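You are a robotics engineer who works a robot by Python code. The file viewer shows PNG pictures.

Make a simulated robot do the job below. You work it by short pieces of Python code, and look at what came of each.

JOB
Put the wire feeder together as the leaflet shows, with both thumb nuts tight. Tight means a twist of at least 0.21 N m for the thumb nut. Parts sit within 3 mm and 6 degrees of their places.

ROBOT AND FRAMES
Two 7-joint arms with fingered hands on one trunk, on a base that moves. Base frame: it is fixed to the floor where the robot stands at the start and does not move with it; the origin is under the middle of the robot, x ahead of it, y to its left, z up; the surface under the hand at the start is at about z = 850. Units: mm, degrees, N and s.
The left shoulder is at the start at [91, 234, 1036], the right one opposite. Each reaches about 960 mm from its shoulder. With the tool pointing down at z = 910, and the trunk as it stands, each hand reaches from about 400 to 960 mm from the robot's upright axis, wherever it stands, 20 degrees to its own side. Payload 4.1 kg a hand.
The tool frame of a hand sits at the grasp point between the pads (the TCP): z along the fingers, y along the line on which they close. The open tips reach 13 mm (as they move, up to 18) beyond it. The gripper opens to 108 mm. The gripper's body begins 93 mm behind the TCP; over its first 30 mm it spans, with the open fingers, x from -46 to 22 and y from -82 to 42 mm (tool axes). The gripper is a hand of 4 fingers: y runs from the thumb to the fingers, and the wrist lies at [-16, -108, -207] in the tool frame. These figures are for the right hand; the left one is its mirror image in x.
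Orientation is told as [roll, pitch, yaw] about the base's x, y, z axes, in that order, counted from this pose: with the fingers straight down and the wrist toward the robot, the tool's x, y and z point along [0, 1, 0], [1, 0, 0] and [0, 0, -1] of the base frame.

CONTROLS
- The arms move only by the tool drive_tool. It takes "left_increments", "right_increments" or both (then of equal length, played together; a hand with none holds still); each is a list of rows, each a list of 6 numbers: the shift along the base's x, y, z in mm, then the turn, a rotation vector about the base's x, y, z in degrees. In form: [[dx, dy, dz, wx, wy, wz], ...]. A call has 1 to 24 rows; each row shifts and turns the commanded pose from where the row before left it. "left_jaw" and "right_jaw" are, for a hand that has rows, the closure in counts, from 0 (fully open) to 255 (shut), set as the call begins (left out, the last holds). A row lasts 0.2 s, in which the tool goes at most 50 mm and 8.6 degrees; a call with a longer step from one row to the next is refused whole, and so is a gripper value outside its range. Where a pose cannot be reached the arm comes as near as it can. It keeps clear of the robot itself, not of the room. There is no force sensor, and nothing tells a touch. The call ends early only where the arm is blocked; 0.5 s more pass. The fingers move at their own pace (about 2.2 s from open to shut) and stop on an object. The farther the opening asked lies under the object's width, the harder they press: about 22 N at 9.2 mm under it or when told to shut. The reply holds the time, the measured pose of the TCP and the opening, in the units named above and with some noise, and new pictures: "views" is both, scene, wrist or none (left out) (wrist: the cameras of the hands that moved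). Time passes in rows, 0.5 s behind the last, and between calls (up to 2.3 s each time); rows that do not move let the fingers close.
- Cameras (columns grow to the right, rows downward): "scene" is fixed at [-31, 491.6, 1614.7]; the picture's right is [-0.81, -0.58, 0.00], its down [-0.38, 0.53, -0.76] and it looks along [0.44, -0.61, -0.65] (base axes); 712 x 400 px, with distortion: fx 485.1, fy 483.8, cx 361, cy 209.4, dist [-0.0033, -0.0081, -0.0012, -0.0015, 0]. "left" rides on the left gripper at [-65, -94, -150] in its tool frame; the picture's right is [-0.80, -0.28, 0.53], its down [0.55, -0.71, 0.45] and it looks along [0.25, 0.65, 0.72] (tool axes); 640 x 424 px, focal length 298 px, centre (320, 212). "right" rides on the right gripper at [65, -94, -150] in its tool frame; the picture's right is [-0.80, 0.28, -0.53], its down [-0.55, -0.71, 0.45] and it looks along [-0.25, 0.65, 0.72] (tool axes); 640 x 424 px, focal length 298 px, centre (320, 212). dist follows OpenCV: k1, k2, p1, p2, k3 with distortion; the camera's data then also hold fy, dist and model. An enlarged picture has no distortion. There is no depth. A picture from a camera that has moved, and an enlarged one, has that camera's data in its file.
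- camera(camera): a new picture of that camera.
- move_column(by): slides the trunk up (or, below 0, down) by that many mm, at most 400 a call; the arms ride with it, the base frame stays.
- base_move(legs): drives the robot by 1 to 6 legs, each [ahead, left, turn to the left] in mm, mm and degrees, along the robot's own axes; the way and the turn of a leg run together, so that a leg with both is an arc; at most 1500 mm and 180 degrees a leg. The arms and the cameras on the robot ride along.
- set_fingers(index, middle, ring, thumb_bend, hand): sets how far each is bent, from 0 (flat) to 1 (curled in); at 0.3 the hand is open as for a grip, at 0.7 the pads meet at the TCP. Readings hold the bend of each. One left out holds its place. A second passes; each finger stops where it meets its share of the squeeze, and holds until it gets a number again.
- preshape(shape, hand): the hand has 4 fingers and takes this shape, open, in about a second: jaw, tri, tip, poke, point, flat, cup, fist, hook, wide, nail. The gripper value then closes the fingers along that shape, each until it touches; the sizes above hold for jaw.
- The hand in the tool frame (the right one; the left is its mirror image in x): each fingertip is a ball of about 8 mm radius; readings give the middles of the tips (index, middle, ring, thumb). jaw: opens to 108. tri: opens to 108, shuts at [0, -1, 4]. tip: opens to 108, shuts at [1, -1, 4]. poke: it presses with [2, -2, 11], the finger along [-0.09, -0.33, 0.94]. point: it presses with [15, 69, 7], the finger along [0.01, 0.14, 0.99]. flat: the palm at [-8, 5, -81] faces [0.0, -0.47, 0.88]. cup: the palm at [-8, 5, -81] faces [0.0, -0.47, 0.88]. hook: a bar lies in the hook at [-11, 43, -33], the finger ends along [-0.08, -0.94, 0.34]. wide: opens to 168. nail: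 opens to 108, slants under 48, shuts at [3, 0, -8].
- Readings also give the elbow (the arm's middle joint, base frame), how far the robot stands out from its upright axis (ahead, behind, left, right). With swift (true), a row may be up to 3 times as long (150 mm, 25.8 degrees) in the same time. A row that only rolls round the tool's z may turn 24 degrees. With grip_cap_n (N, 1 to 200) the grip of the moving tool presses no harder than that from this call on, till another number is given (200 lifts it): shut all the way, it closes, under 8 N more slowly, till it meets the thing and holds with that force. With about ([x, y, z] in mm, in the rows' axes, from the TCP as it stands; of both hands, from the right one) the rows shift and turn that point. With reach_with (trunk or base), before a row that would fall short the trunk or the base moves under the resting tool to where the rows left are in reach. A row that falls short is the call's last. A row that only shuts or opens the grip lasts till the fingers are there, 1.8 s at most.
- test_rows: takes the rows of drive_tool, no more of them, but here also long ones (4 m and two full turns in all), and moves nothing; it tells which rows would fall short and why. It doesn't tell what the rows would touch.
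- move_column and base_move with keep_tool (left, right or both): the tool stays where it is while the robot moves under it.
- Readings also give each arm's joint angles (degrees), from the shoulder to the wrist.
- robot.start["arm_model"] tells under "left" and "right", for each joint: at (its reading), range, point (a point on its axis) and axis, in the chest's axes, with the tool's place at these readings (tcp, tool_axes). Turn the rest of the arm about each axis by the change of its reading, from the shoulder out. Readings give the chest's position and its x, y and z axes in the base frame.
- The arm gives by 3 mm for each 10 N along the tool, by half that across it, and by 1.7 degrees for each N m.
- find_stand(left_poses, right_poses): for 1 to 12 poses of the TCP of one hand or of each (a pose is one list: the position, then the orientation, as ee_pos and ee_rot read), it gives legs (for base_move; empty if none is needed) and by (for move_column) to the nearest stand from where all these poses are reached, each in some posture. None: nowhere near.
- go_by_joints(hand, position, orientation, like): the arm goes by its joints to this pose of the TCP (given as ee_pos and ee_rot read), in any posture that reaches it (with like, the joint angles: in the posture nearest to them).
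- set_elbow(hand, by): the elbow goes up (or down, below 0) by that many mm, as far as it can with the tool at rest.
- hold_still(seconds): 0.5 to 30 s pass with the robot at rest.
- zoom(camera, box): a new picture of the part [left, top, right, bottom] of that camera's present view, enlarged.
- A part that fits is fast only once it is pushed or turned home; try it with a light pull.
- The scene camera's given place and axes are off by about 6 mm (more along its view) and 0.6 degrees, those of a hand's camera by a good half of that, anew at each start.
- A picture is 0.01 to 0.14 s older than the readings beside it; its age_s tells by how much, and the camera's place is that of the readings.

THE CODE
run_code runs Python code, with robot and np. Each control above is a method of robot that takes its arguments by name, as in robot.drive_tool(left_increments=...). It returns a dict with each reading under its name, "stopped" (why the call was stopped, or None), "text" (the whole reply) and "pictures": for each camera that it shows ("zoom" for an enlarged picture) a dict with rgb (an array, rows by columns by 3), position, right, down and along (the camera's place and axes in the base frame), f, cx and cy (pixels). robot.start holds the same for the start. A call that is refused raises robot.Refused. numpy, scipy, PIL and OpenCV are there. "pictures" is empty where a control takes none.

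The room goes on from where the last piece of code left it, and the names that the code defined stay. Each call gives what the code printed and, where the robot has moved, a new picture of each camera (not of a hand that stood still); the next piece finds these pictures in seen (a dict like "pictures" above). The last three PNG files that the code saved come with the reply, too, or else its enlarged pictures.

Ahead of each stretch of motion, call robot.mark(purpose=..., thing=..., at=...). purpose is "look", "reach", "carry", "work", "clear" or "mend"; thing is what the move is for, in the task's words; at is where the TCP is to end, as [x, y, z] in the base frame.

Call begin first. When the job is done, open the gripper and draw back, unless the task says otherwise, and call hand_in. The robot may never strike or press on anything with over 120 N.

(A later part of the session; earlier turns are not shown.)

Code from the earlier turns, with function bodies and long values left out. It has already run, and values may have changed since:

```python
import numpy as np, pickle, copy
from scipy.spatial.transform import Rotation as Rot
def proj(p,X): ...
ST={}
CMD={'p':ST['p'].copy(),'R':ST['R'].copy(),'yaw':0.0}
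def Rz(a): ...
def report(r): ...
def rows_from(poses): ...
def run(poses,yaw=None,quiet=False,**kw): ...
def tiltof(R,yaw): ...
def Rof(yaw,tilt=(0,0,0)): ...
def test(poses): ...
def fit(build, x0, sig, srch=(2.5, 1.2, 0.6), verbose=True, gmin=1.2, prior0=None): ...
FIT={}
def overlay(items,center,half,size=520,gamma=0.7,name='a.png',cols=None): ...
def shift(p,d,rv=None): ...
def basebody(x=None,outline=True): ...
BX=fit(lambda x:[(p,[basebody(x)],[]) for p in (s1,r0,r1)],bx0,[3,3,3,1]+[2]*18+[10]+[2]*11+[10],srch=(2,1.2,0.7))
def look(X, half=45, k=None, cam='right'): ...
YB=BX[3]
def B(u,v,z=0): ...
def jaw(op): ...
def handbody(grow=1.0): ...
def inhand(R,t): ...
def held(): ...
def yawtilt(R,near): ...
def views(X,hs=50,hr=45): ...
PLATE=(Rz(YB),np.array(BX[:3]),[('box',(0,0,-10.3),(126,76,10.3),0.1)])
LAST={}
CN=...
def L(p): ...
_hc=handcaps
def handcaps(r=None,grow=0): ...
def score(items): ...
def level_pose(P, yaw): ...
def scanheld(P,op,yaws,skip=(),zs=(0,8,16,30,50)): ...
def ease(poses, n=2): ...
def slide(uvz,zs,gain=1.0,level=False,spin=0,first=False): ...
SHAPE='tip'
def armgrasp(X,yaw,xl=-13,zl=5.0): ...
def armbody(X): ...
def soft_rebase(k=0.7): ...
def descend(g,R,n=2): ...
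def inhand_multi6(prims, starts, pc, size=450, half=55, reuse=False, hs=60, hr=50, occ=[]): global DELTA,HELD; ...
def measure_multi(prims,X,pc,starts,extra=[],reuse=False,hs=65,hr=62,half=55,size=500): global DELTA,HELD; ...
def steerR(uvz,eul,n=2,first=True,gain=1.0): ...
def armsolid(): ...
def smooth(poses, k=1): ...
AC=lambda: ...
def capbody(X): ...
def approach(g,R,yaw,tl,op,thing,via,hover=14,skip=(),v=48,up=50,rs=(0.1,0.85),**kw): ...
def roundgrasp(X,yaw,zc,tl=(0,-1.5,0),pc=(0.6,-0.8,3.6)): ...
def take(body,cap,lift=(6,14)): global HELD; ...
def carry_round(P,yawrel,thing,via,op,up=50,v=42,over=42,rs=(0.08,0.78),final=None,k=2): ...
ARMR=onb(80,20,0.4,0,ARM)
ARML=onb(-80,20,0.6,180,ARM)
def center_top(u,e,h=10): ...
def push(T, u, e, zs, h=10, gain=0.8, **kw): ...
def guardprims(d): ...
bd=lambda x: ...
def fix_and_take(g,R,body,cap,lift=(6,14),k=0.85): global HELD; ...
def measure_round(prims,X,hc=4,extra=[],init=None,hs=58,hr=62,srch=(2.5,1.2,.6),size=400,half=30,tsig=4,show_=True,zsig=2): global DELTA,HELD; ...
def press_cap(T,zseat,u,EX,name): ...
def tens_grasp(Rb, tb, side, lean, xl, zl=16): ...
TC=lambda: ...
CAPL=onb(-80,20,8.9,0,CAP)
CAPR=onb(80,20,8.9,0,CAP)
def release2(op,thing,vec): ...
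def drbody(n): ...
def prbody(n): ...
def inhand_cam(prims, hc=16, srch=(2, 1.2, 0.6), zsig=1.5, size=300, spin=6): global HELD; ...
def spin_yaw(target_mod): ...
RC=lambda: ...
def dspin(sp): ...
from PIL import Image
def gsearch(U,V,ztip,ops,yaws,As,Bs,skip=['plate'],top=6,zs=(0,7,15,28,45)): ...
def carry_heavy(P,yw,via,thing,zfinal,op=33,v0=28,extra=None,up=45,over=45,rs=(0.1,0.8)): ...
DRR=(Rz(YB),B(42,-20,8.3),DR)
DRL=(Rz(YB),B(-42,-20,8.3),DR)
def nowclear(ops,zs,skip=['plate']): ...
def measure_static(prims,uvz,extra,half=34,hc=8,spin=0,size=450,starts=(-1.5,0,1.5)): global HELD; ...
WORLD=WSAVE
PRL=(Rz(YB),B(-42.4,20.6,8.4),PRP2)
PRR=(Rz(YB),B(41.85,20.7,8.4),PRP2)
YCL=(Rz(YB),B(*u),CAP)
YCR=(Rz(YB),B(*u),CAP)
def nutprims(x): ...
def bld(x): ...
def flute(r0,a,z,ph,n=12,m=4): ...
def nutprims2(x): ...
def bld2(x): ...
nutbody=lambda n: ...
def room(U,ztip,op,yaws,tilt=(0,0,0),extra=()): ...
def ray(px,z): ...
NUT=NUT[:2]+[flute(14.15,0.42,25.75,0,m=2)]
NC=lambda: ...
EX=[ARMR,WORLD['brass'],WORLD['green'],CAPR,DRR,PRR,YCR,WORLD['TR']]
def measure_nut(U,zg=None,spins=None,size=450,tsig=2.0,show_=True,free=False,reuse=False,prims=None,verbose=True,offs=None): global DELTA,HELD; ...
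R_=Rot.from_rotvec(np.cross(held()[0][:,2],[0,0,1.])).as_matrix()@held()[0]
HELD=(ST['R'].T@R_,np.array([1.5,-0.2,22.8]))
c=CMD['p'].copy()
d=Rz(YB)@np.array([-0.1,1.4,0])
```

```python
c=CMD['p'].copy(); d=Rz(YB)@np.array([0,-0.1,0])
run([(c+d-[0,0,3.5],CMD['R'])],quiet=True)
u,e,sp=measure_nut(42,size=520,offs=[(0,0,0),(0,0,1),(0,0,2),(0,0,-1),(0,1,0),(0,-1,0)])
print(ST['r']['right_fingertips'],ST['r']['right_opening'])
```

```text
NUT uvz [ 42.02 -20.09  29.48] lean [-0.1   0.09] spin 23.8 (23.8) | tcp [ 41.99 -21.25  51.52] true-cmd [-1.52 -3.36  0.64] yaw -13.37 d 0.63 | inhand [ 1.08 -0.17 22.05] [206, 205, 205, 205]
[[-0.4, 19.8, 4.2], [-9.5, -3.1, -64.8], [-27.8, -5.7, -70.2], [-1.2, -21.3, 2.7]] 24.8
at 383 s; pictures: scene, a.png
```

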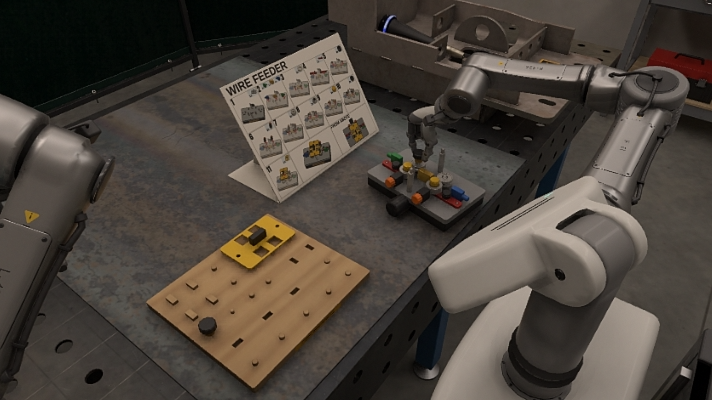

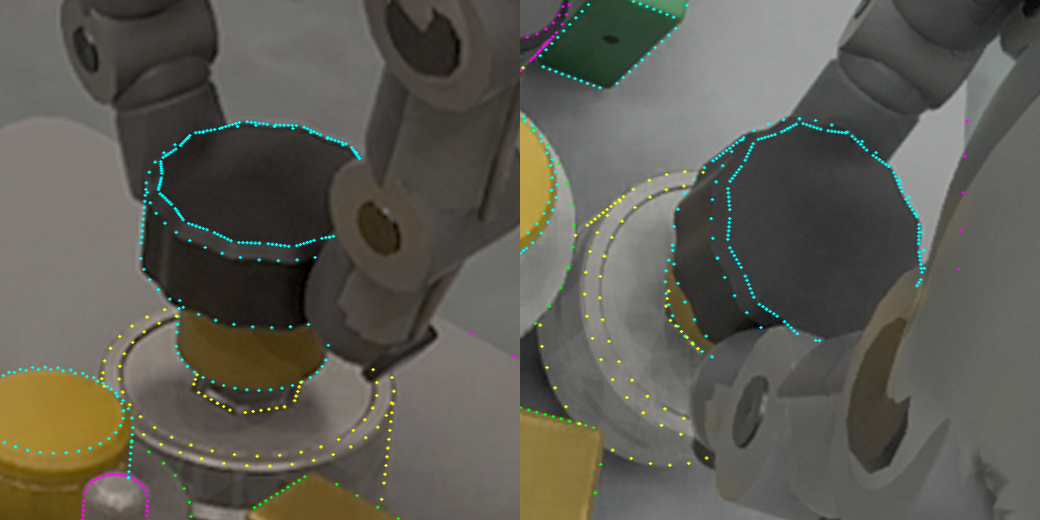

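```python
def arc(U,y1,n,err1=None,dz=0,off1=(0.4,-0.4),prof=None,tilt1=(0,0,0)):
    # roll about the shaft's axis to the yaw y1 (rel. to the base); the tracking error is blended to err1
    ax=B(U,-20,0); y0=CMD['yaw']; y1=YB+y1; t0=tiltof(CMD['R'],y0)
    true=ST['p']+DELTA; err0=true-CMD['p']; err1=err0[:2] if err1 is None else np.array(err1,float)
    off0=(CMD['R'].T@np.r_[(ax-true)[:2],0])[:2]
    w=np.ones(n) if prof is None else np.array(prof,float)
    if prof is None and n>4: w[0]=w[-1]=0.55
    out=[]
    for a in np.cumsum(w)/w.sum():
        R=Rof(y0+(y1-y0)*a,t0+(np.array(tilt1,float)-t0)*a); off=off0+(np.array(off1)-off0)*min(1,2*a); er=err0[:2]+(err1-err0[:2])*a
        p=ax-R@np.r_[off,0]-np.r_[er,0]; p[2]=CMD['p'][2]+dz*a; out.append((p,R))
    return out,y1
poses,yaw=arc(42,-118,14,err1=(-0.4,-2.3),dz=0.5)
print(test(poses).split('\n')[0], np.abs(np.array(rows_from(poses))).max(0), room(42,48,26,[-105,-112,-118,-122]))
robot.mark(purpose='work',thing='thumb nut',at=L(poses[-1][0]))
run(poses,yaw)
u,e,sp=measure_nut(42,zg=29.2,spins=[-10,0,10],offs=[(0,0,0),(0,0,-1)],size=520)
print(ST['r']['right_fingertips'],ST['r']['right_opening'])
```

```text
every row is in reach [0.15 0.06 0.04 0.03 0.03 7.94] [(-105, 5.3, 'ycR', 'th tip'), (-112, 6.2, 'ycR', 'th tip'), (-118, 7.2, 'ycR', 'th tip'), (-122, 7.2, 'base12', 'ix prox')]
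t 386.5 stop None | tcp [ 414.38 -390.19  951.15] rpy [  -0.12    0.17 -128.27] | cmd-diff [-0.06 -0.99 -0.34] [ 0.21 -0.01  0.49] | open 26.2 tips [1.1, 19.6, 4.5] [-1.2, -21.3, 2.7] q [ 109.   87. -120.   84.  -90.  102.  -44.]
NUT uvz [ 41.92 -20.12  29.09] lean [-0.   0.1] spin -79.8 (10.2) | tcp [ 40.69 -19.59  51.06] true-cmd [-1.05 -1.59 -0.32] yaw -117.47 d 0.53 | inhand [ 1.39 -0.04 21.96] [256, 256, 256, 256]
[[1.1, 19.6, 4.5], [-9.5, -3.1, -64.8], [-27.8, -5.7, -70.2], [-1.2, -21.3, 2.7]] 26.2
at 386 s; pictures: scene, right, a.png
```

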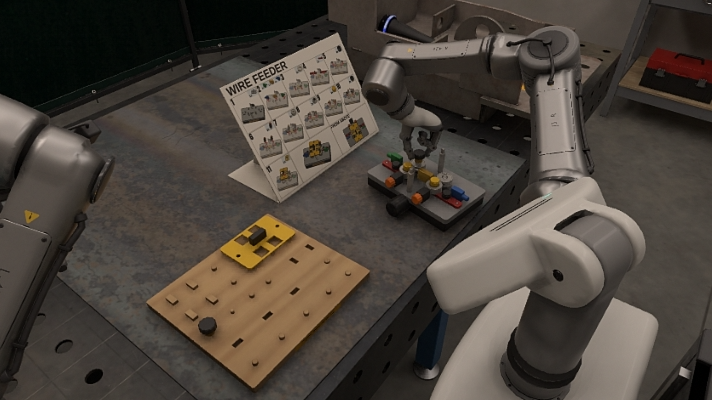

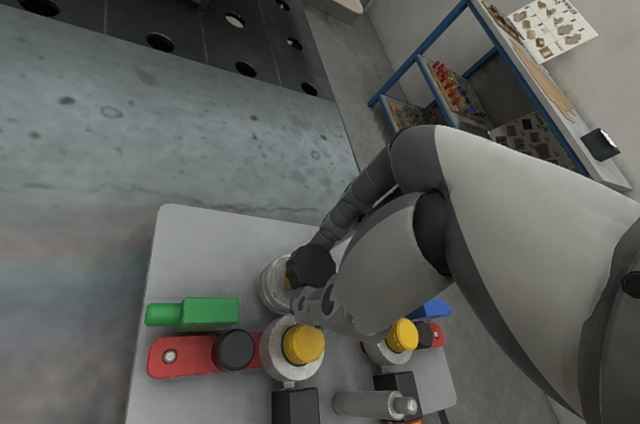

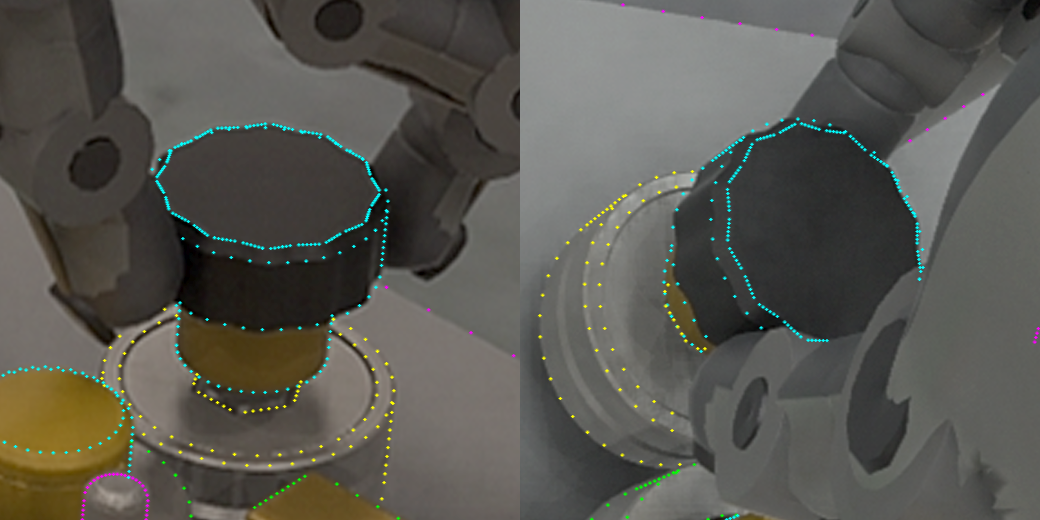

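```python
X=B(20,-38,62); ps=look(X,62,cam='scene')
from PIL import ImageDraw
im=Image.fromarray(ps['rgb']); k=1000/im.size[0]; im=im.resize((1000,int(im.size[1]*k)),Image.LANCZOS); dr=ImageDraw.Draw(im)
for c,nm in zip(handcaps(),CN):
    if nm.startswith('ix') or nm.startswith('mid'):
        for q in (c[1],c[2]):
            P=ST['p']+DELTA+ST['R']@q; px=proj(ps,P)[0]*k; rr=c[3]*ps['f']/((P-ps['position'])@ps['along'])*k
            dr.ellipse([px[0]-rr,px[1]-rr,px[0]+rr,px[1]+rr],outline=(0,255,0) if nm.startswith('ix') else (255,0,0))
from PIL import ImageEnhance
ImageEnhance.Brightness(im).enhance(1.6).save('n.png')
```

```text
at 386 s; pictures: n.png
```

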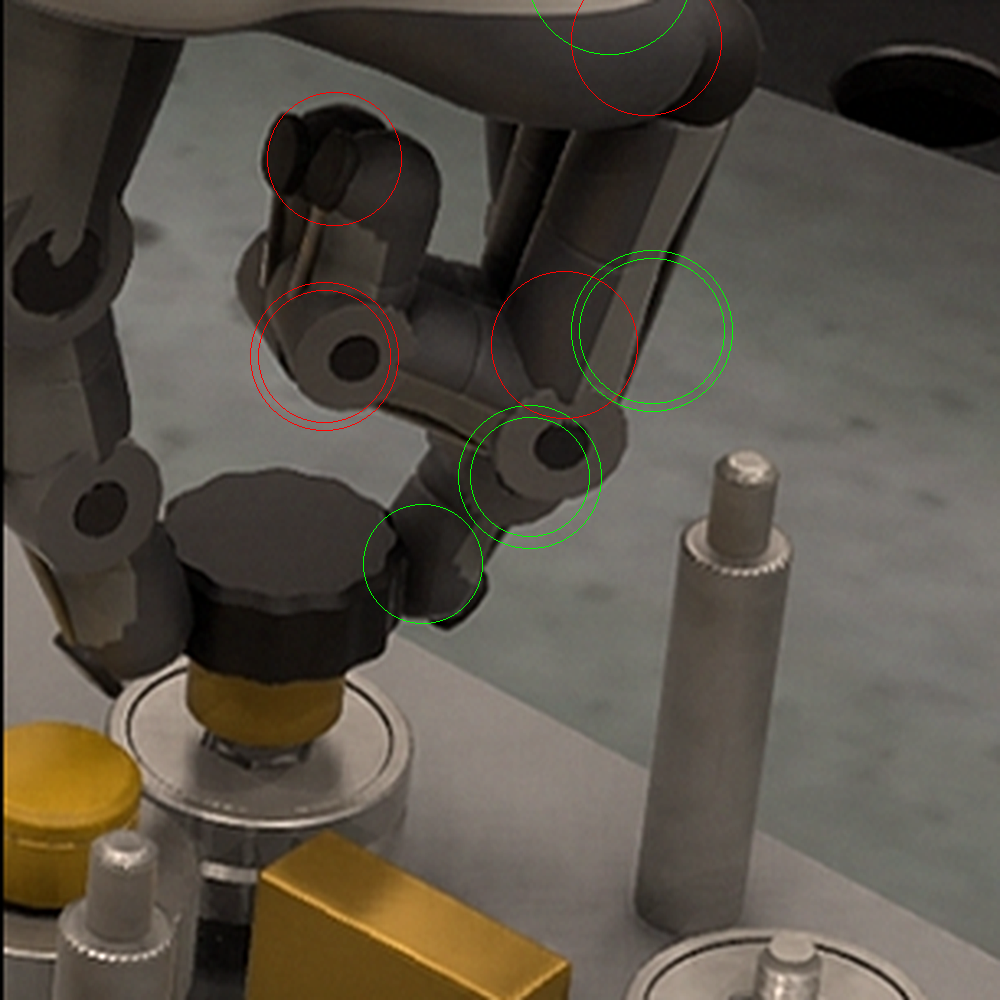

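```python
P=ST['p']+ST['R']@[2,36,-25]; pr=look(P,48)
def drawcaps(ps,delta,names,out,size=900,br=1.8):
    im=Image.fromarray(ps['rgb']); k=size/im.size[0]; im=im.resize((size,int(im.size[1]*k)),Image.LANCZOS); im=ImageEnhance.Brightness(im).enhance(br); dr=ImageDraw.Draw(im)
    for c,nm in zip(handcaps(),CN):
        if nm.split()[0] in names:
            for q in (c[1],c[2]):
                P=ST['p']+delta+ST['R']@q; px=proj(ps,P)[0]*k; rr=c[3]*ps['f']/((P-ps['position'])@ps['along'])*k
                dr.ellipse([px[0]-rr,px[1]-rr,px[0]+rr,px[1]+rr],outline={'ix':(0,255,0),'mid':(255,0,0),'ring':(0,128,255),'th':(255,255,0)}[nm.split()[0]])
    im.save(out)
drawcaps(pr,np.zeros(3),['ix'],'n.png',size=1000)
```

```text
at 386 s; pictures: n.png
```

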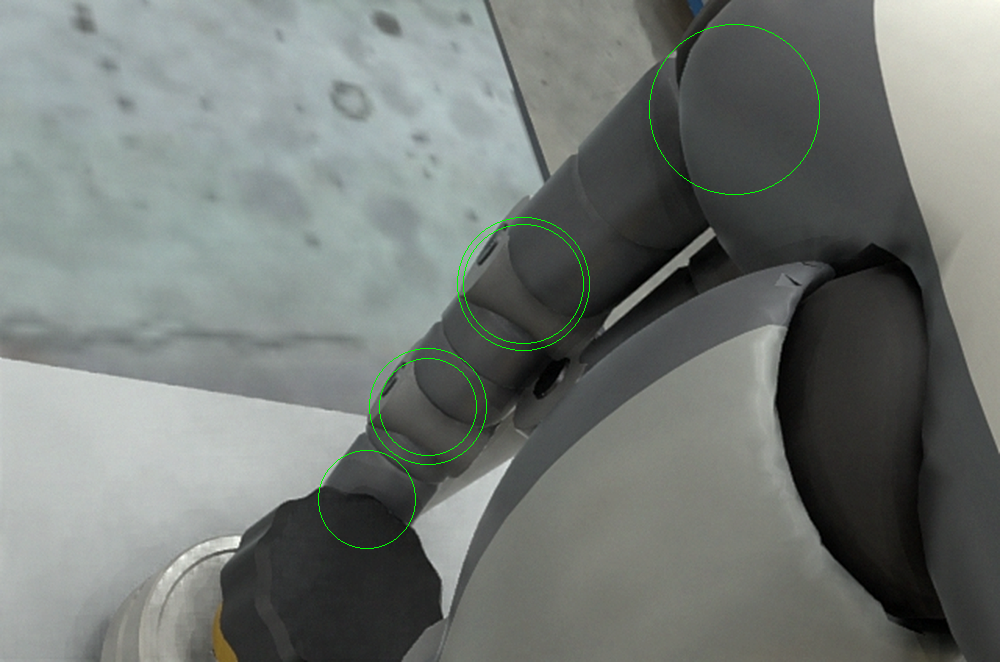

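```python
k=1000/pr['rgb'].shape[1]
def rayt(ps,px,delta=np.zeros(3)):
    d=np.array(ps['right'])*(px[0]-ps['cx'])/ps['f']+np.array(ps['down'])*(px[1]-ps['cy'])/ps['f']+np.array(ps['along']); return ST['R'].T@(np.array(ps['position'])-ST['p']-delta),ST['R'].T@d
tip=np.array(ST['r']['right_fingertips'][0])
for xx in (8,9,10,11,12,13,14):
    o,d=rayt(pr,np.array([390,385])/k); D_=o+d*(xx-o[0])/d[0]
    o,d=rayt(pr,np.array([487,252])/k); P_=o+d*(xx+1.5-o[0])/d[0]
    print(xx,D_,P_,np.linalg.norm((D_-tip)[1:]).round(1),np.linalg.norm((D_-P_)[1:]).round(1))
ks=1000/ps['rgb'].shape[1]
for xx in (-34,-36,-38):
    pts=[]
    for px in ([557,445],[355,357],[335,160]):
        o,d=rayt(ps,np.array(px)/ks,DELTA); pts.append(o+d*(xx-o[0])/d[0])
    print(xx,pts,np.linalg.norm(pts[0]-pts[1]).round(1),np.linalg.norm(pts[1][1:]-np.array(ST['r']['right_fingertips'][2])[1:]).round(1))
# outer silhouette bound for the index plane
for px in ([487,590],[510,525],[590,490],[627,440],[640,335],[680,235]):
    o,d=rayt(ps,np.array(px)/ks,DELTA); print(px,o+d*(2-o[0])/d[0])
```

```text
8 [ 8.   32.89 -5.43] [  9.5   45.74 -27.52] 16.6 25.6
9 [ 9.   30.56 -8.1 ] [ 10.5   43.1  -29.85] 16.7 25.1
10 [ 10.    28.23 -10.76] [ 11.5   40.46 -32.17] 17.5 24.7
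11 [ 11.    25.9  -13.43] [ 12.5   37.82 -34.5 ] 19.0 24.2
12 [ 12.    23.57 -16.1 ] [ 13.5   35.18 -36.82] 21.0 23.8
13 [ 13.    21.24 -18.76] [ 14.5   32.54 -39.15] 23.3 23.3
14 [ 14.    18.91 -21.43] [ 15.5   29.9  -41.47] 25.9 22.9
-34 [array([-34.  ,  18.6 , -35.68]), array([-34.  ,  -9.21, -53.09]), array([-34.  , -14.39, -81.1 ])] 32.8 17.5
-36 [array([-36.  ,  17.59, -37.12]), array([-36.  , -10.15, -54.5 ]), array([-36.  , -15.32, -82.45])] 32.7 16.3
-38 [array([-38.  ,  16.59, -38.57]), array([-38.  , -11.09, -55.91]), array([-38.  , -16.25, -83.79])] 32.7 15.3
[487, 590] [ 2.   29.38 10.85]
[510, 525] [ 2.   31.5   1.39]
[590, 490] [ 2.   42.02 -1.95]
[627, 440] [ 2.   46.28 -8.67]
[640, 335] [  2.    46.23 -24.21]
[680, 235] [  2.    49.95 -38.13]
at 386 s; pictures: none, as the robot has not moved
```

```python
_hc_old=_hc
def _hc(r=None,grow=0):
    c=_hc_old(r,grow); I=np.array((r or ST['r'])['right_fingertips'][0])
    if SHAPE=='tip':
        a=np.clip((I[1]-20)/16,-0.7,1.5); ID=I+[1,9-3*a,-14-a]; IP=I+[3,22-7*a,-35-2*a]
        c[0]=('caps',I,ID,7.5+grow); c[1]=('caps',ID,IP,9+grow); c[2]=('caps',IP,np.array([6.,38,-75]),10+grow)
    return c
print(min(room(42,45,27,range(-10,-335,-5)),key=lambda x:x[1]), min(room(42,45,27,range(-120,-160,-3)),key=lambda x:x[1]))
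poses,yaw=arc(42,-312,24,err1=(-0.6,-1.6),dz=-0.3,off1=(0.8,-0.3))
t=test(poses); print(t.split('\n')[0], np.abs(np.array(rows_from(poses))).max(0)); assert t.startswith('every')
run(poses,yaw)
u,e,sp=measure_nut(42,zg=28.4,spins=[-10,0,10],offs=[(0,0,0),(0,0,-1)],size=520)
print(ST['r']['right_fingertips'],ST['r']['right_opening'])
```

```text
(-95, 2.3, 'ycR', 'th tip') (-120, 5.6, 'ycR', 'th tip')
every row is in reach [0.14 0.12 0.01 0.   0.   8.4 ]
t 391.8 stop None | tcp [ 416.38 -392.01  950.63] rpy [ 0.24 -0.36 37.83] | cmd-diff [ 0.44 -1.71 -0.56] [ 0.41 -0.14  0.6 ] | open 26.2 tips [0.8, 19.2, 4.2] [-0.8, -22.1, 3.4] q [  92.  110. -114.   86.  -33.   52.  110.]
NUT uvz [ 41.75 -19.65  28.72] lean [-0.07 -0.05] spin 87.6 (27.6) | tcp [ 43.62 -19.88  49.74] true-cmd [ 0.29 -1.33 -1.34] yaw -311.35 d 0.65 | inhand [ 1.47 -1.19 21.02] [231, 231, 231, 230]
[[0.8, 19.2, 4.2], [-9.5, -3.1, -64.8], [-27.8, -5.7, -70.2], [-0.8, -22.1, 3.4]] 26.2
at 392 s; pictures: scene, right, a.png
```

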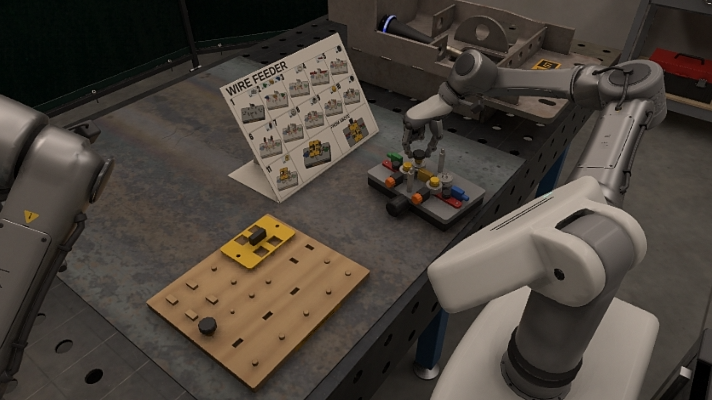

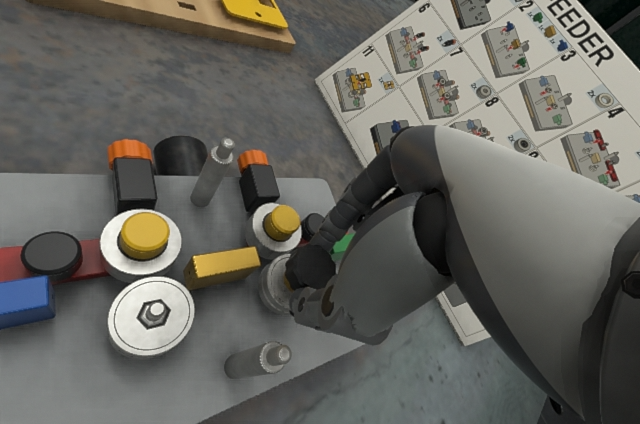

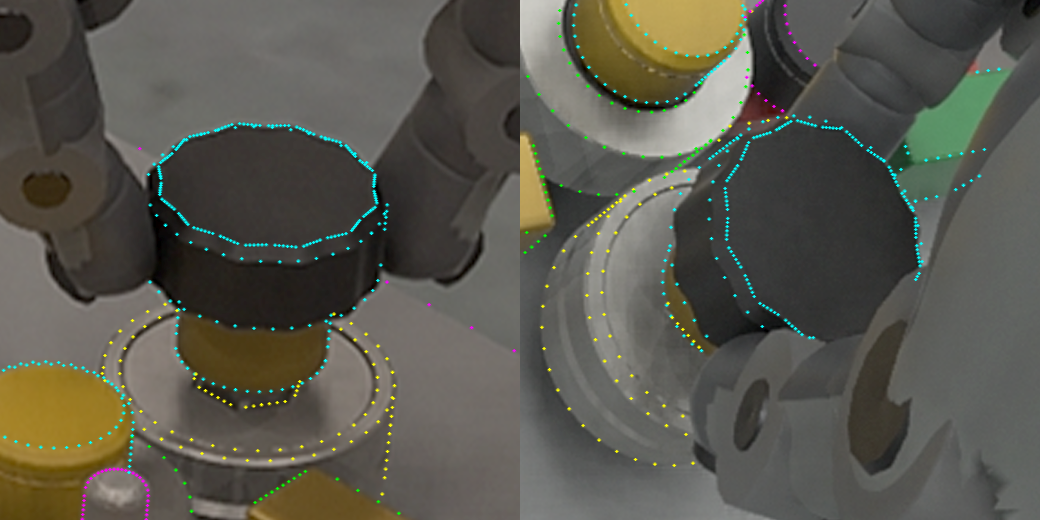

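```python
NH=[]
def nut_scene(U,zg,ps=None,show_=False):
    X=B(U,-20,zg+14); ps=ps or look(B(U,-20,40),34,cam='scene'); H=[handbody(0.5),PLATE,basebody()]+EX; res=[]
    def build(x): return [(ps,[(Rz(YB+x[1]),B(U,-20,x[0])+x[2]*np.r_[np.array(ps['right'])[:2],0],NUT)],H)]
    for dz in (-1,0,1):
        for s in (0,10,20):
            x=fit(build,np.array([zg+dz,s,0.]),[2,20,.4],srch=(1.5,.9,.5),verbose=False); res.append((score(build(x)),x))
    res.sort(key=lambda a:-a[0]); x=res[0][1]; print('scene z %.2f spin %.1f side %.2f'%(x[0],x[1]%30,x[2]),[(round(s),round(float(x[0]),2),round(float(x[1]%30),1)) for s,x in res[:4]])
    if show_: overlay(build(x),X,26,size=450)
    return x[0],x[1]%30
print(nut_scene(42,28.5,show_=True))
X=B(42,-20,70); ps=look(X,62,cam='scene'); drawcaps(ps,DELTA,['ix','th'],'n.png',size=800)
```

```text
scene z 28.54 spin 27.2 side -0.00 [(169, 28.54, 27.2), (168, 28.54, 27.1), (168, 28.54, 27.1), (167, 28.54, 26.7)]
(np.float64(28.54038492059716), np.float64(27.179691267820765))
at 392 s; pictures: a.png, n.png
```

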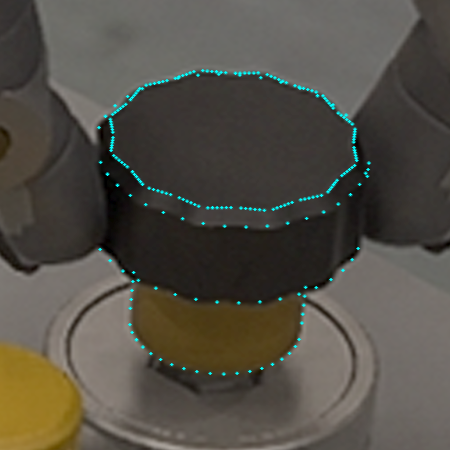

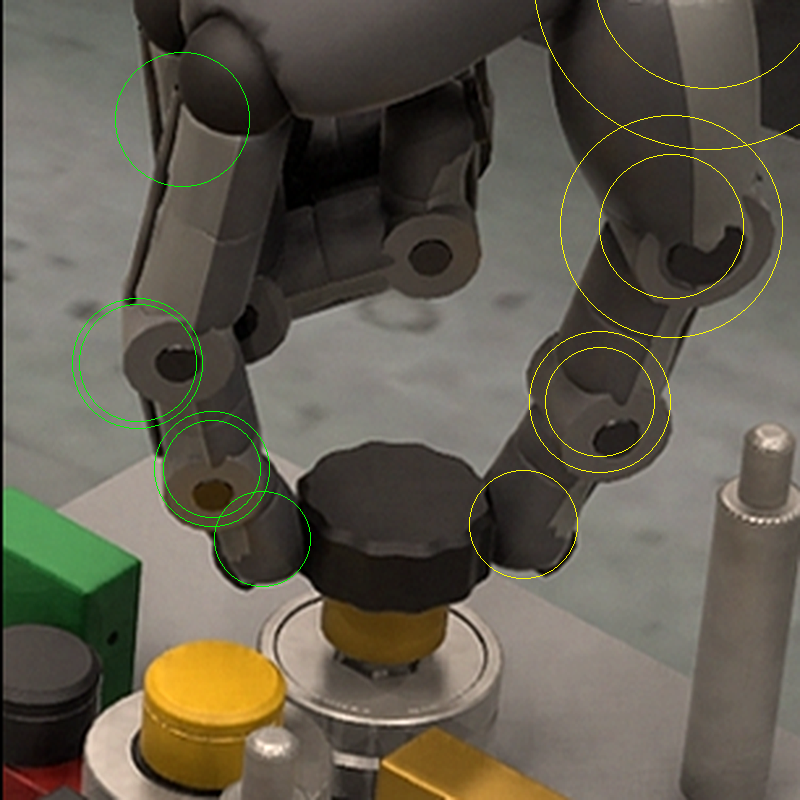

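```python
ERR={42:np.array([-0.7,-2.1,-1.8]),-42:np.array([-0.7,-2.1,-1.8])}
def axpose(U,yrel,ztcp): return B(U,-20,ztcp)-ERR[U],Rof(YB+yrel)
def windback(U,y1,znut,op=38,lift=8,hgrip=24.0,step=15.5):
    y0=CMD['yaw']-YB; p1,_=axpose(U,y1,znut+hgrip); ph=p1+[0,0,lift]
    n=int(np.ceil(abs(y1-y0-16)/step)); ys=np.linspace(y0+8,y1-8,n+1)
    poses=[(CMD['p'].copy(),CMD['R'])]+[(ph,Rof(YB+y)) for y in ys]+[(p1,Rof(YB+y1))]
    t=test(poses); assert t.startswith('every') and len(poses)<=24,(t,len(poses))
    robot.mark(purpose='work',thing='thumb nut',at=L(p1+ERR[U]))
    return run(poses,YB+y1,right_jaw=jaw(op),quiet=True)
r=windback(42,-12,28.54)
print(r['right_joints'] if 'right_joints' in r else '',r['right_opening'])
HELD=inhand(Rz(YB+27.2),B(42,-20,28.54))
u,e,sp=measure_nut(42,zg=28.5,spins=[-10,0,10],offs=[(0,0,0)],size=450)
NH.append(nut_scene(42,28.5))
```

```text
40.6
NUT uvz [ 42.02 -20.08  28.36] lean [ 0.05 -0.09] spin 26.4 (26.4) | tcp [ 42.49 -18.97  51.7 ] true-cmd [-0.02 -1.18 -2.64] yaw -11.39 d 0.61 | inhand [-1.07 -0.26 23.35] [240, 239, 237]
scene z 28.54 spin 26.2 side 0.12 [(149, 28.54, 26.2), (149, 28.53, 26.3), (148, 28.53, 26.2), (148, 28.53, 26.1)]
at 397 s; pictures: scene, right, a.png
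```

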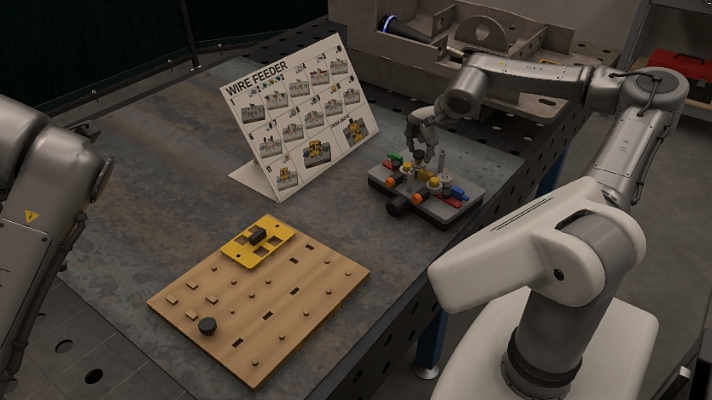

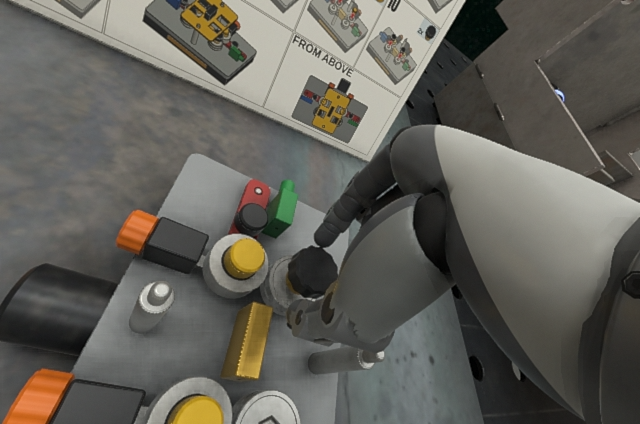

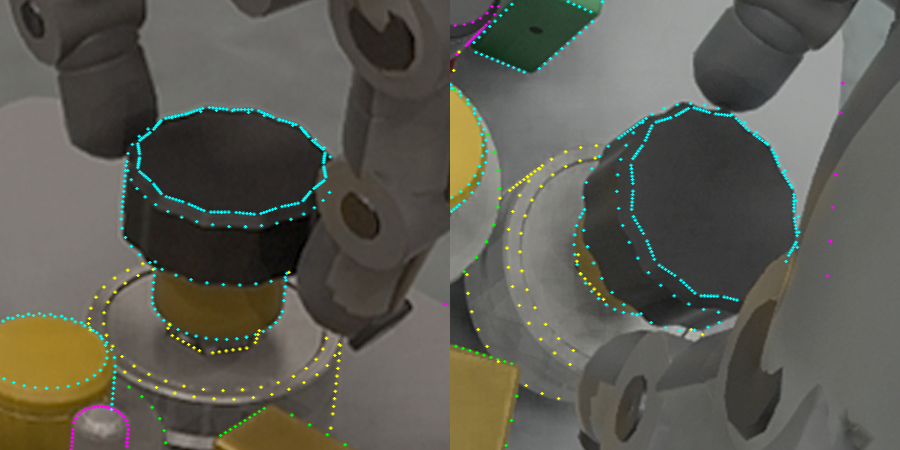

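```python
def stroke(U,y1,cap=12,step=14.2,close=True):
    y0=CMD['yaw']-YB; n=min(23,int(np.ceil(abs(y1-y0)/step+0.9))); w=np.ones(n); 
    if n>3: w[0]=w[-1]=0.55
    ys=y0+(y1-y0)*np.cumsum(w)/w.sum(); p=CMD['p'].copy()
    poses=([(p,CMD['R'])] if close else [])+[(p,Rof(YB+y)) for y in ys]
    t=test(poses); assert t.startswith('every') and len(poses)<=24,(t,len(poses))
    robot.mark(purpose='work',thing='thumb nut',at=L(p+ERR[U]))
    r=run(poses,YB+y1,right_jaw=255,grip_cap_n=cap,quiet=True); report(r); return r
r=stroke(42,-326)
u,e,sp=measure_nut(42,zg=27.5,spins=[-10,0,10],offs=[(0,0,0)],size=450)
NH.append(nut_scene(42,27.5))
```

```text
t 403.6 stop None | tcp [ 414.59 -390.98  951.45] rpy [ 0.18 -0.1  23.56] | cmd-diff [-0.72 -1.63 -2.99] [ 0.2  -0.02  0.32] | open 24.3 tips [-0.1, 20.2, 5.0] [-1.2, -20.8, 3.0] q [  95.  114. -114.   91.  -44.   45.  130.]
NUT uvz [ 42.01 -20.    27.39] lean [-0.13 -0.07] spin 71.4 (11.4) | tcp [ 41.97 -19.65  51.28] true-cmd [-0.66 -1.75 -3.06] yaw -325.79 d 0.21 | inhand [-0.39 -0.21 23.89] [245, 244, 244]
scene z 27.44 spin 11.4 side 0.03 [(160, 27.44, 11.4), (160, 27.44, 11.4), (160, 27.44, 11.4), (160, 27.44, 11.5)]
at 404 s; pictures: scene, right, a.png
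```

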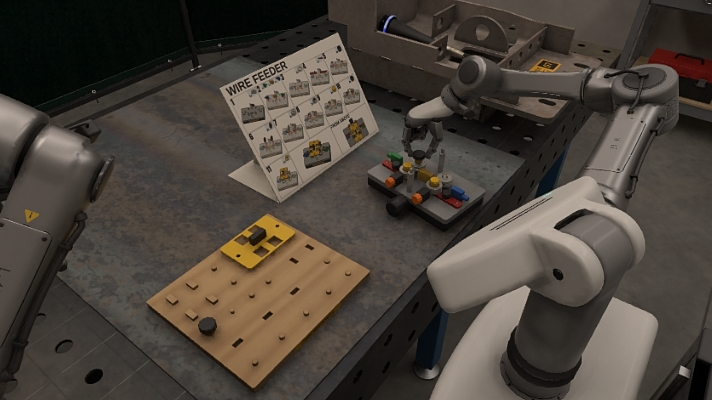

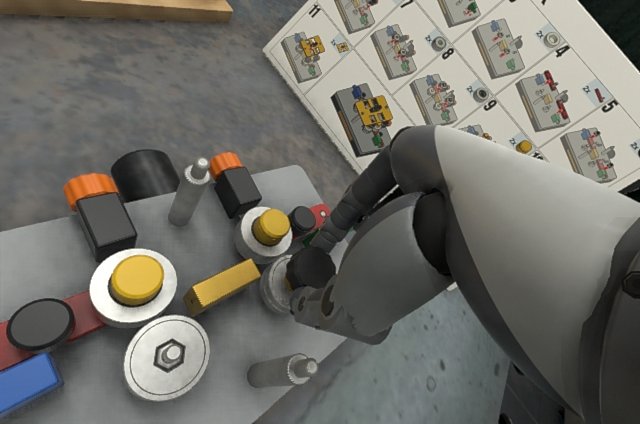

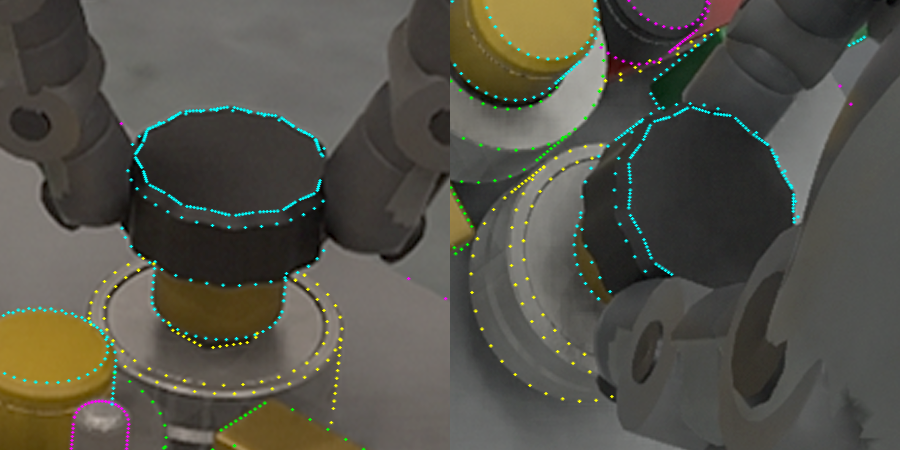

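```python
zn=27.44
for i in range(2):
    windback(42,-12,zn); z1,s1=nut_scene(42,zn)
    tcp=Rz(-YB)@(ST['p']-BX[:3]); print('tcp',tcp)
    assert abs(z1-zn)<0.2 and np.hypot(tcp[0]-42,tcp[1]+20)<3.2
    stroke(42,-326); z2,s2=nut_scene(42,zn-1.1); NH.append((z2,s2)); print('advance %.2f'%(zn-z2)); 
    ok=abs(zn-z2-1.1)<0.15; zn=z2
    if not ok: break
u,e,sp=measure_nut(42,zg=zn,spins=[-10,0,10],offs=[(0,0,0)],size=450)
```

```text
scene z 27.45 spin 10.7 side -0.04 [(144, 27.45, 10.7), (144, 27.45, 10.7), (144, 27.44, 10.7), (144, 27.44, 11.6)]
tcp [ 42.68 -18.14  50.12]
t 415.9 stop None | tcp [ 414.49 -391.01  951.07] rpy [ 0.19 -0.17 23.65] | cmd-diff [-0.82 -1.67 -2.28] [ 0.24 -0.08  0.41] | open 25.8 tips [0.7, 20.2, 4.3] [-0.5, -21.0, 3.8] q [  94.  113. -113.   91.  -43.   45.  130.]
scene z 26.35 spin 3.5 side 0.05 [(160, 26.35, 3.5), (160, 26.36, 3.7), (160, 26.36, 3.7), (160, 26.35, 3.5)]
advance 1.09
scene z 26.35 spin 3.5 side -0.00 [(162, 26.35, 3.5), (162, 26.35, 3.5), (161, 26.34, 3.5), (161, 26.35, 3.5)]
tcp [ 41.54 -19.03  51.9 ]
t 428.1 stop None | tcp [ 414.62 -391.54  950.06] rpy [ 0.28 -0.35 23.38] | cmd-diff [-0.69 -2.2  -2.2 ] [ 0.39 -0.21  0.14] | open 24.7 tips [0.8, 20.2, 4.6] [-1.0, -21.6, 3.0] q [  93.  113. -112.   91.  -43.   44.  130.]
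scene z 25.26 spin 17.6 side 0.01 [(158, 25.26, 17.6), (158, 25.26, 17.6), (158, 25.26, 17.6), (158, 25.26, 17.8)]
advance 1.09
NUT uvz [ 42.04 -20.04  25.2 ] lean [-0.1 -0. ] spin 77.6 (17.6) | tcp [ 42.63 -20.22  49.93] true-cmd [-0.12 -2.43 -2.22] yaw -325.89 d 0.11 | inhand [ 0.36 -0.54 24.73] [252, 251, 242]
at 428 s; pictures: scene, a.png
```

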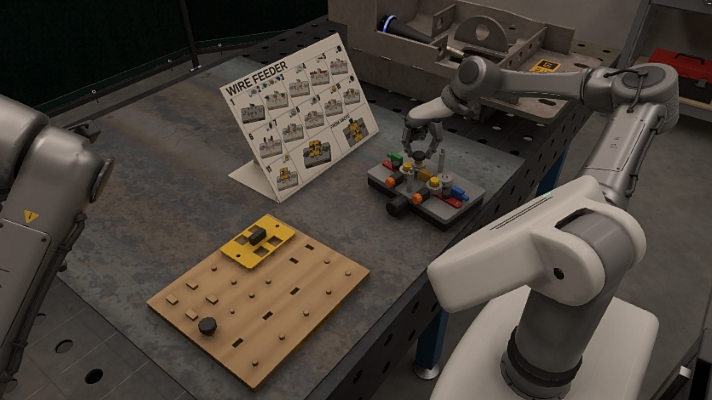

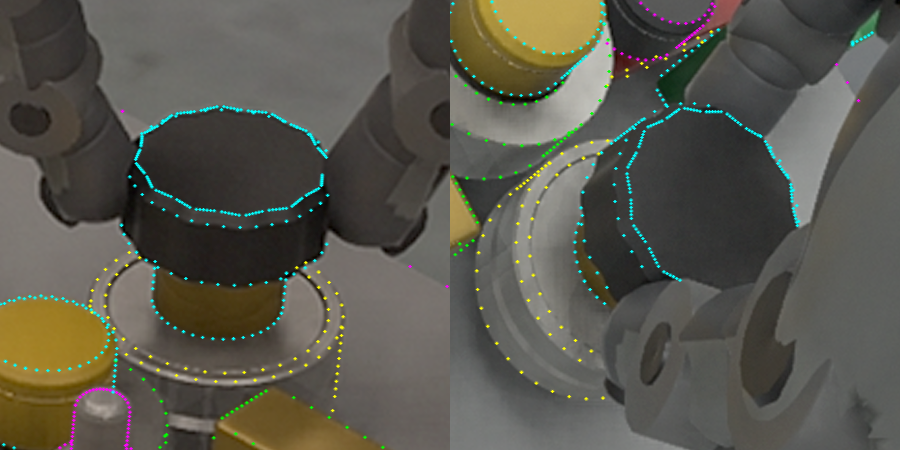

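```python
windback(42,-12,zn,hgrip=24.2); z1,s1=nut_scene(42,zn)
stroke(42,-182); z2,s2=nut_scene(42,zn-0.6)
u,e,sp=measure_nut(42,zg=z2,spins=[-10,0,10],offs=[(0,0,0)],size=450)
print('advance %.2f (%.0f deg)'%(z1-z2,(z1-z2)/1.25*360))
```

```text
scene z 25.26 spin 17.4 side 0.05 [(148, 25.26, 17.4), (148, 25.27, 17.7), (148, 25.27, 17.7), (147, 25.26, 17.5)]
t 438.1 stop None | tcp [ 412.53 -391.25  950.31] rpy [  0.09  -0.31 167.72] | cmd-diff [-2.78 -1.91 -1.06] [-0.02  0.32  0.48] | open 24.4 tips [-0.3, 20.1, 3.5] [-1.3, -21.4, 3.0] q [  97.   81. -119.   58.  -58.  113.   -1.]
scene z 24.69 spin 28.1 side 0.04 [(89, 24.69, 28.1), (89, 24.69, 28.0), (89, 24.7, 28.0), (88, 24.7, 27.7)]
NUT uvz [ 42.09 -20.18  24.65] lean [-0.23  0.22] spin -151.2 (28.8) | tcp [ 41.69 -19.77  48.48] true-cmd [-0.96 -1.81 -2.78] yaw -181.44 d 0.56 | inhand [ 0.37 -0.54 23.83] [167, 165, 120]
advance 0.57 (164 deg)
at 438 s; pictures: scene, right, a.png
```

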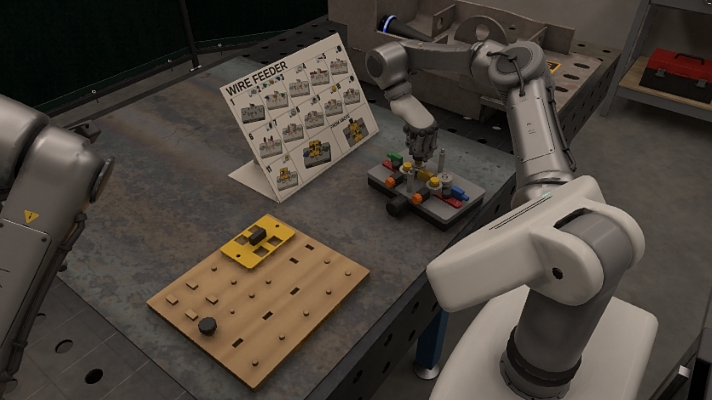

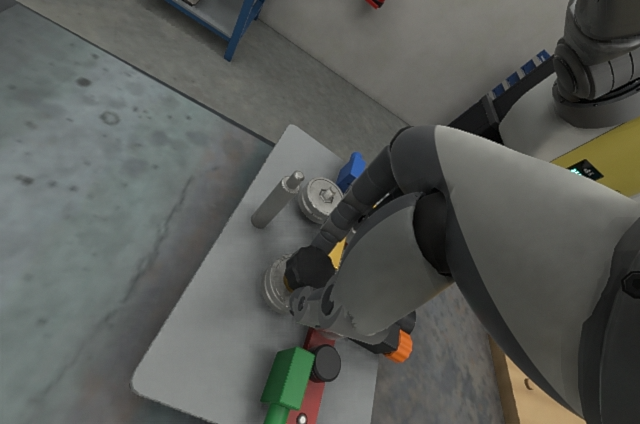

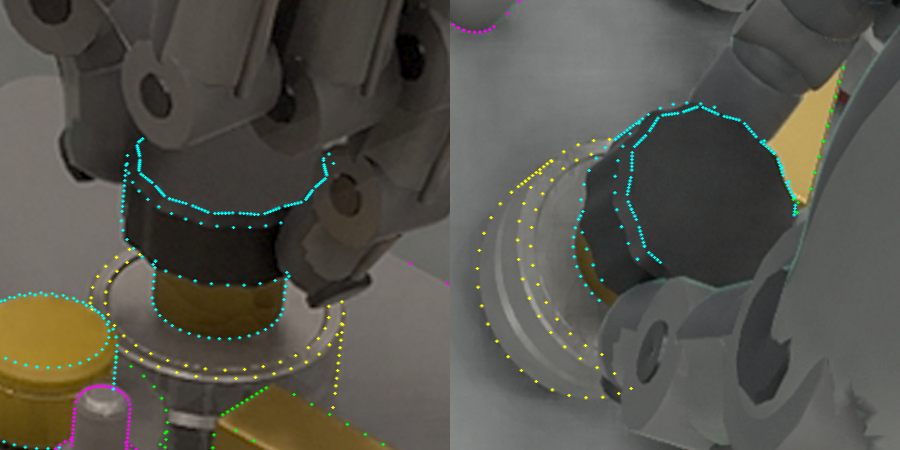

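```python
TT=[]
def nudge(U,dy,zn,sp_prev,cap=200,first=False,show_=False):
    y0=CMD['yaw']; p=CMD['p'].copy(); n=max(1,int(np.ceil(abs(dy)/12.5)))
    poses=([(p,CMD['R'])] if first else [])+[(p,Rof(y0+dy*(i+1)/n)) for i in range(n)]
    r=run(poses,y0+dy,right_jaw=255,grip_cap_n=cap,quiet=True)
    u,e,sp=measure_nut(U,zg=zn,spins=[-10,0,10],offs=[(0,0,0)],size=450,show_=show_,verbose=False)
    turned=-(((sp_prev-sp)-abs(dy)/2+15)%30-15+abs(dy)/2)
    d=Rot.from_matrix(ST['R']@CMD['R'].T).as_rotvec(degrees=True); t=np.array(r['right_fingertips'])
    print('yaw %.0f turned %.1f of %.0f z %.2f | yaw err %.2f | tcp'%(CMD['yaw']-YB,turned,dy,u[2],d[2]),Rz(-YB)@(ST['p']+DELTA-BX[:3]),'tips',t[0],t[3],'open',r['right_opening'])
    TT.append((CMD['yaw']-YB,turned,sp,u[2],d[2],t[0],t[3])); return sp,turned,u[2]
spn=28.6; zc=24.65
for i in range(6):
    spn,tr,zc=nudge(42,-24,zc,spn,first=(i==0))
    if abs(tr)<19: break
overlay([(LAST['v'][0],[],[]),(LAST['v'][1],[],[])],B(42,-20,42),34,size=450)
```

```text
yaw -206 turned -21.2 of -24 z 24.56 | yaw err 0.17 | tcp [ 42.33 -18.7   48.49] tips [ 2.6 19.6  5.1] [ -1.3 -21.4   3. ] open 23.3
yaw -230 turned -24.3 of -24 z 24.37 | yaw err 0.34 | tcp [ 42.19 -19.77  47.85] tips [ 0.8 19.5  4.4] [ -1.3 -21.4   3. ] open 22.5
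yaw -254 turned -22.9 of -24 z 24.49 | yaw err 0.79 | tcp [ 42.5  -18.7   49.15] tips [ 0.8 19.5  4.4] [ -1.3 -21.4   3. ] open 22.5
yaw -278 turned -20.9 of -24 z 24.49 | yaw err 0.45 | tcp [ 43.17 -19.24  49.01] tips [ 2.6 18.9  4. ] [ -1.3 -21.4   3. ] open 22.5
yaw -302 turned -21.4 of -24 z 24.34 | yaw err 1.22 | tcp [ 43.39 -18.85  48.78] tips [ 0.4 18.4  4.9] [ -0.7 -21.8   2.3] open 21.9
yaw -326 turned -7.6 of -24 z 24.27 | yaw err 1.12 | tcp [ 40.36 -15.87  48.48] tips [ 0.4 17.7  4.3] [ -0.7 -21.8   2.3] open 22.3
at 444 s; pictures: scene, right, a.png
```

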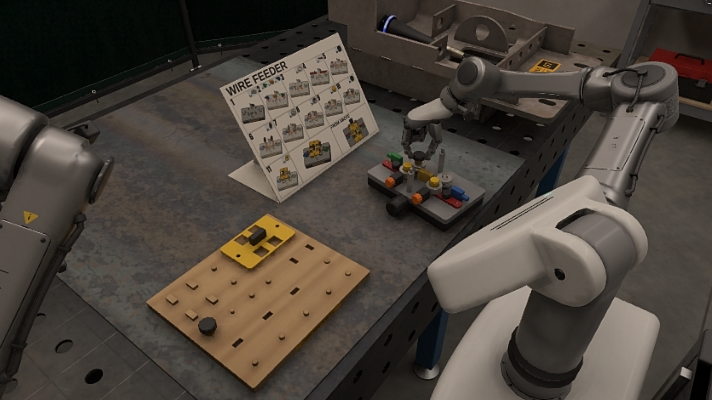

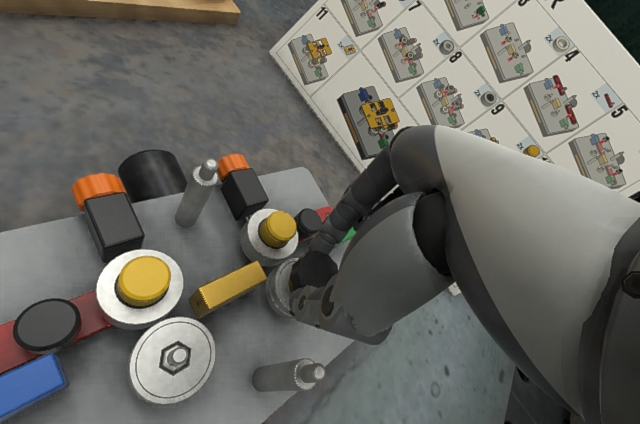

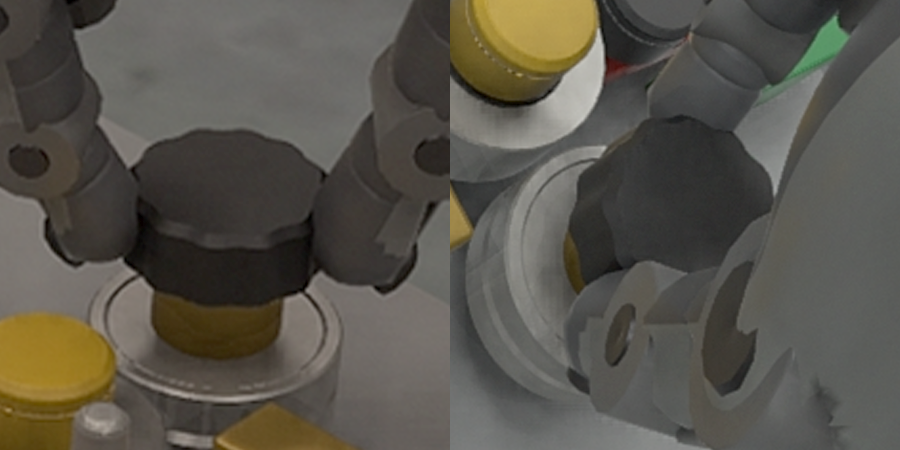

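```python
def base_check(extra=None,show_=True):
    ps=look(B(0,0,20),135,cam='scene'); parts=[basebody()]+(extra or []); H=[handbody(1.0)]
    def bd(x):
        Rr=Rz(x[2]); c=B(0,0,0); return [(ps,[(Rr@b[0],c+Rr@(b[1]-c)+[x[0],x[1],0],b[2]) for b in parts],H+[PLATE])]
    x=fit(bd,np.zeros(3),[3,3,2],srch=(3,1.5,.8),verbose=False); print('base shift',x,FIT['sd'])
    if show_: overlay(bd(x),B(0,0,20),130,size=900)
    return x
ALLP=[ARMR,ARML,WORLD['brass'],WORLD['green'],WORLD['blue'],CAPR,CAPL,DRR,DRL,PRR,PRL,YCR,YCL,WORLD['TR'],WORLD['TL']]
base_check(ALLP)
print(nut_scene(42,24.3))
print(ST['r']['text'])
print(ST['p']-CMD['p'],DELTA)
```

```text
base shift [ 0.07 -0.18 -0.02] [0.02 0.03 0.02]
scene z 24.32 spin 0.6 side 0.01 [(150, 24.32, 0.6), (150, 24.32, 0.4), (150, 24.32, 0.6), (150, 24.32, 0.4)]
(np.float64(24.320568847845532), np.float64(0.6375864681134568))
time_s: 443.7
left_ee_pos: [559.4, 377.1, 1181.8]
left_ee_rot: [0.1, 0.2, -0.1]
left_opening: 107.6
left_shape: jaw
left_bend: [0.3, 0.3, 0.3, 0.3]
left_fingertips: [[-8.6, 61.0, 4.0], [9.6, 61.1, 4.4], [27.5, 62.3, -0.1], [6.9, -60.9, 2.4]]
left_joint angles: [81.2, 48.8, -29.3, 108.1, 66.0, -115.7, 59.5]
left_elbow: [337.7, 606.9, 1143.2]
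right_ee_pos: [414.9, -385.3, 948.6]
right_ee_rot: [0.1, -0.2, 24.5]
right_opening: 22.3
right_shape: tip
right_bend: [0.62, 1.0, 1.0, 0.6]
right_fingertips: [[0.4, 17.7, 4.3], [-9.2, -3.0, -63.0], [-27.9, -4.0, -70.7], [-0.7, -21.8, 2.3]]
right_joint angles: [90.4, 113.1, -110.4, 91.5, -42.8, 44.3, 128.8]
right_elbow: [-10.7, -412.9, 1218.9]
right joints allow a turn about the tool's z of: [20.0, -320.0]
trunk travel left (down, up): [-600.0, 340.0]
robot x, y, heading: [-90.0, 186.3, -0.3]
stands out: [729.0, 289.0, 500.0, 745.0]
chest position: [-83.9, 187.8, 1095.0]
chest axes: [[1.0, -0.0028, -0.0032], [0.0028, 1.0, 0.0004], [0.0032, -0.0004, 1.0]]
[-1.87  2.25 -2.23] [ 0.33  0.01 -0.55]
at 444 s; pictures: a.png
```

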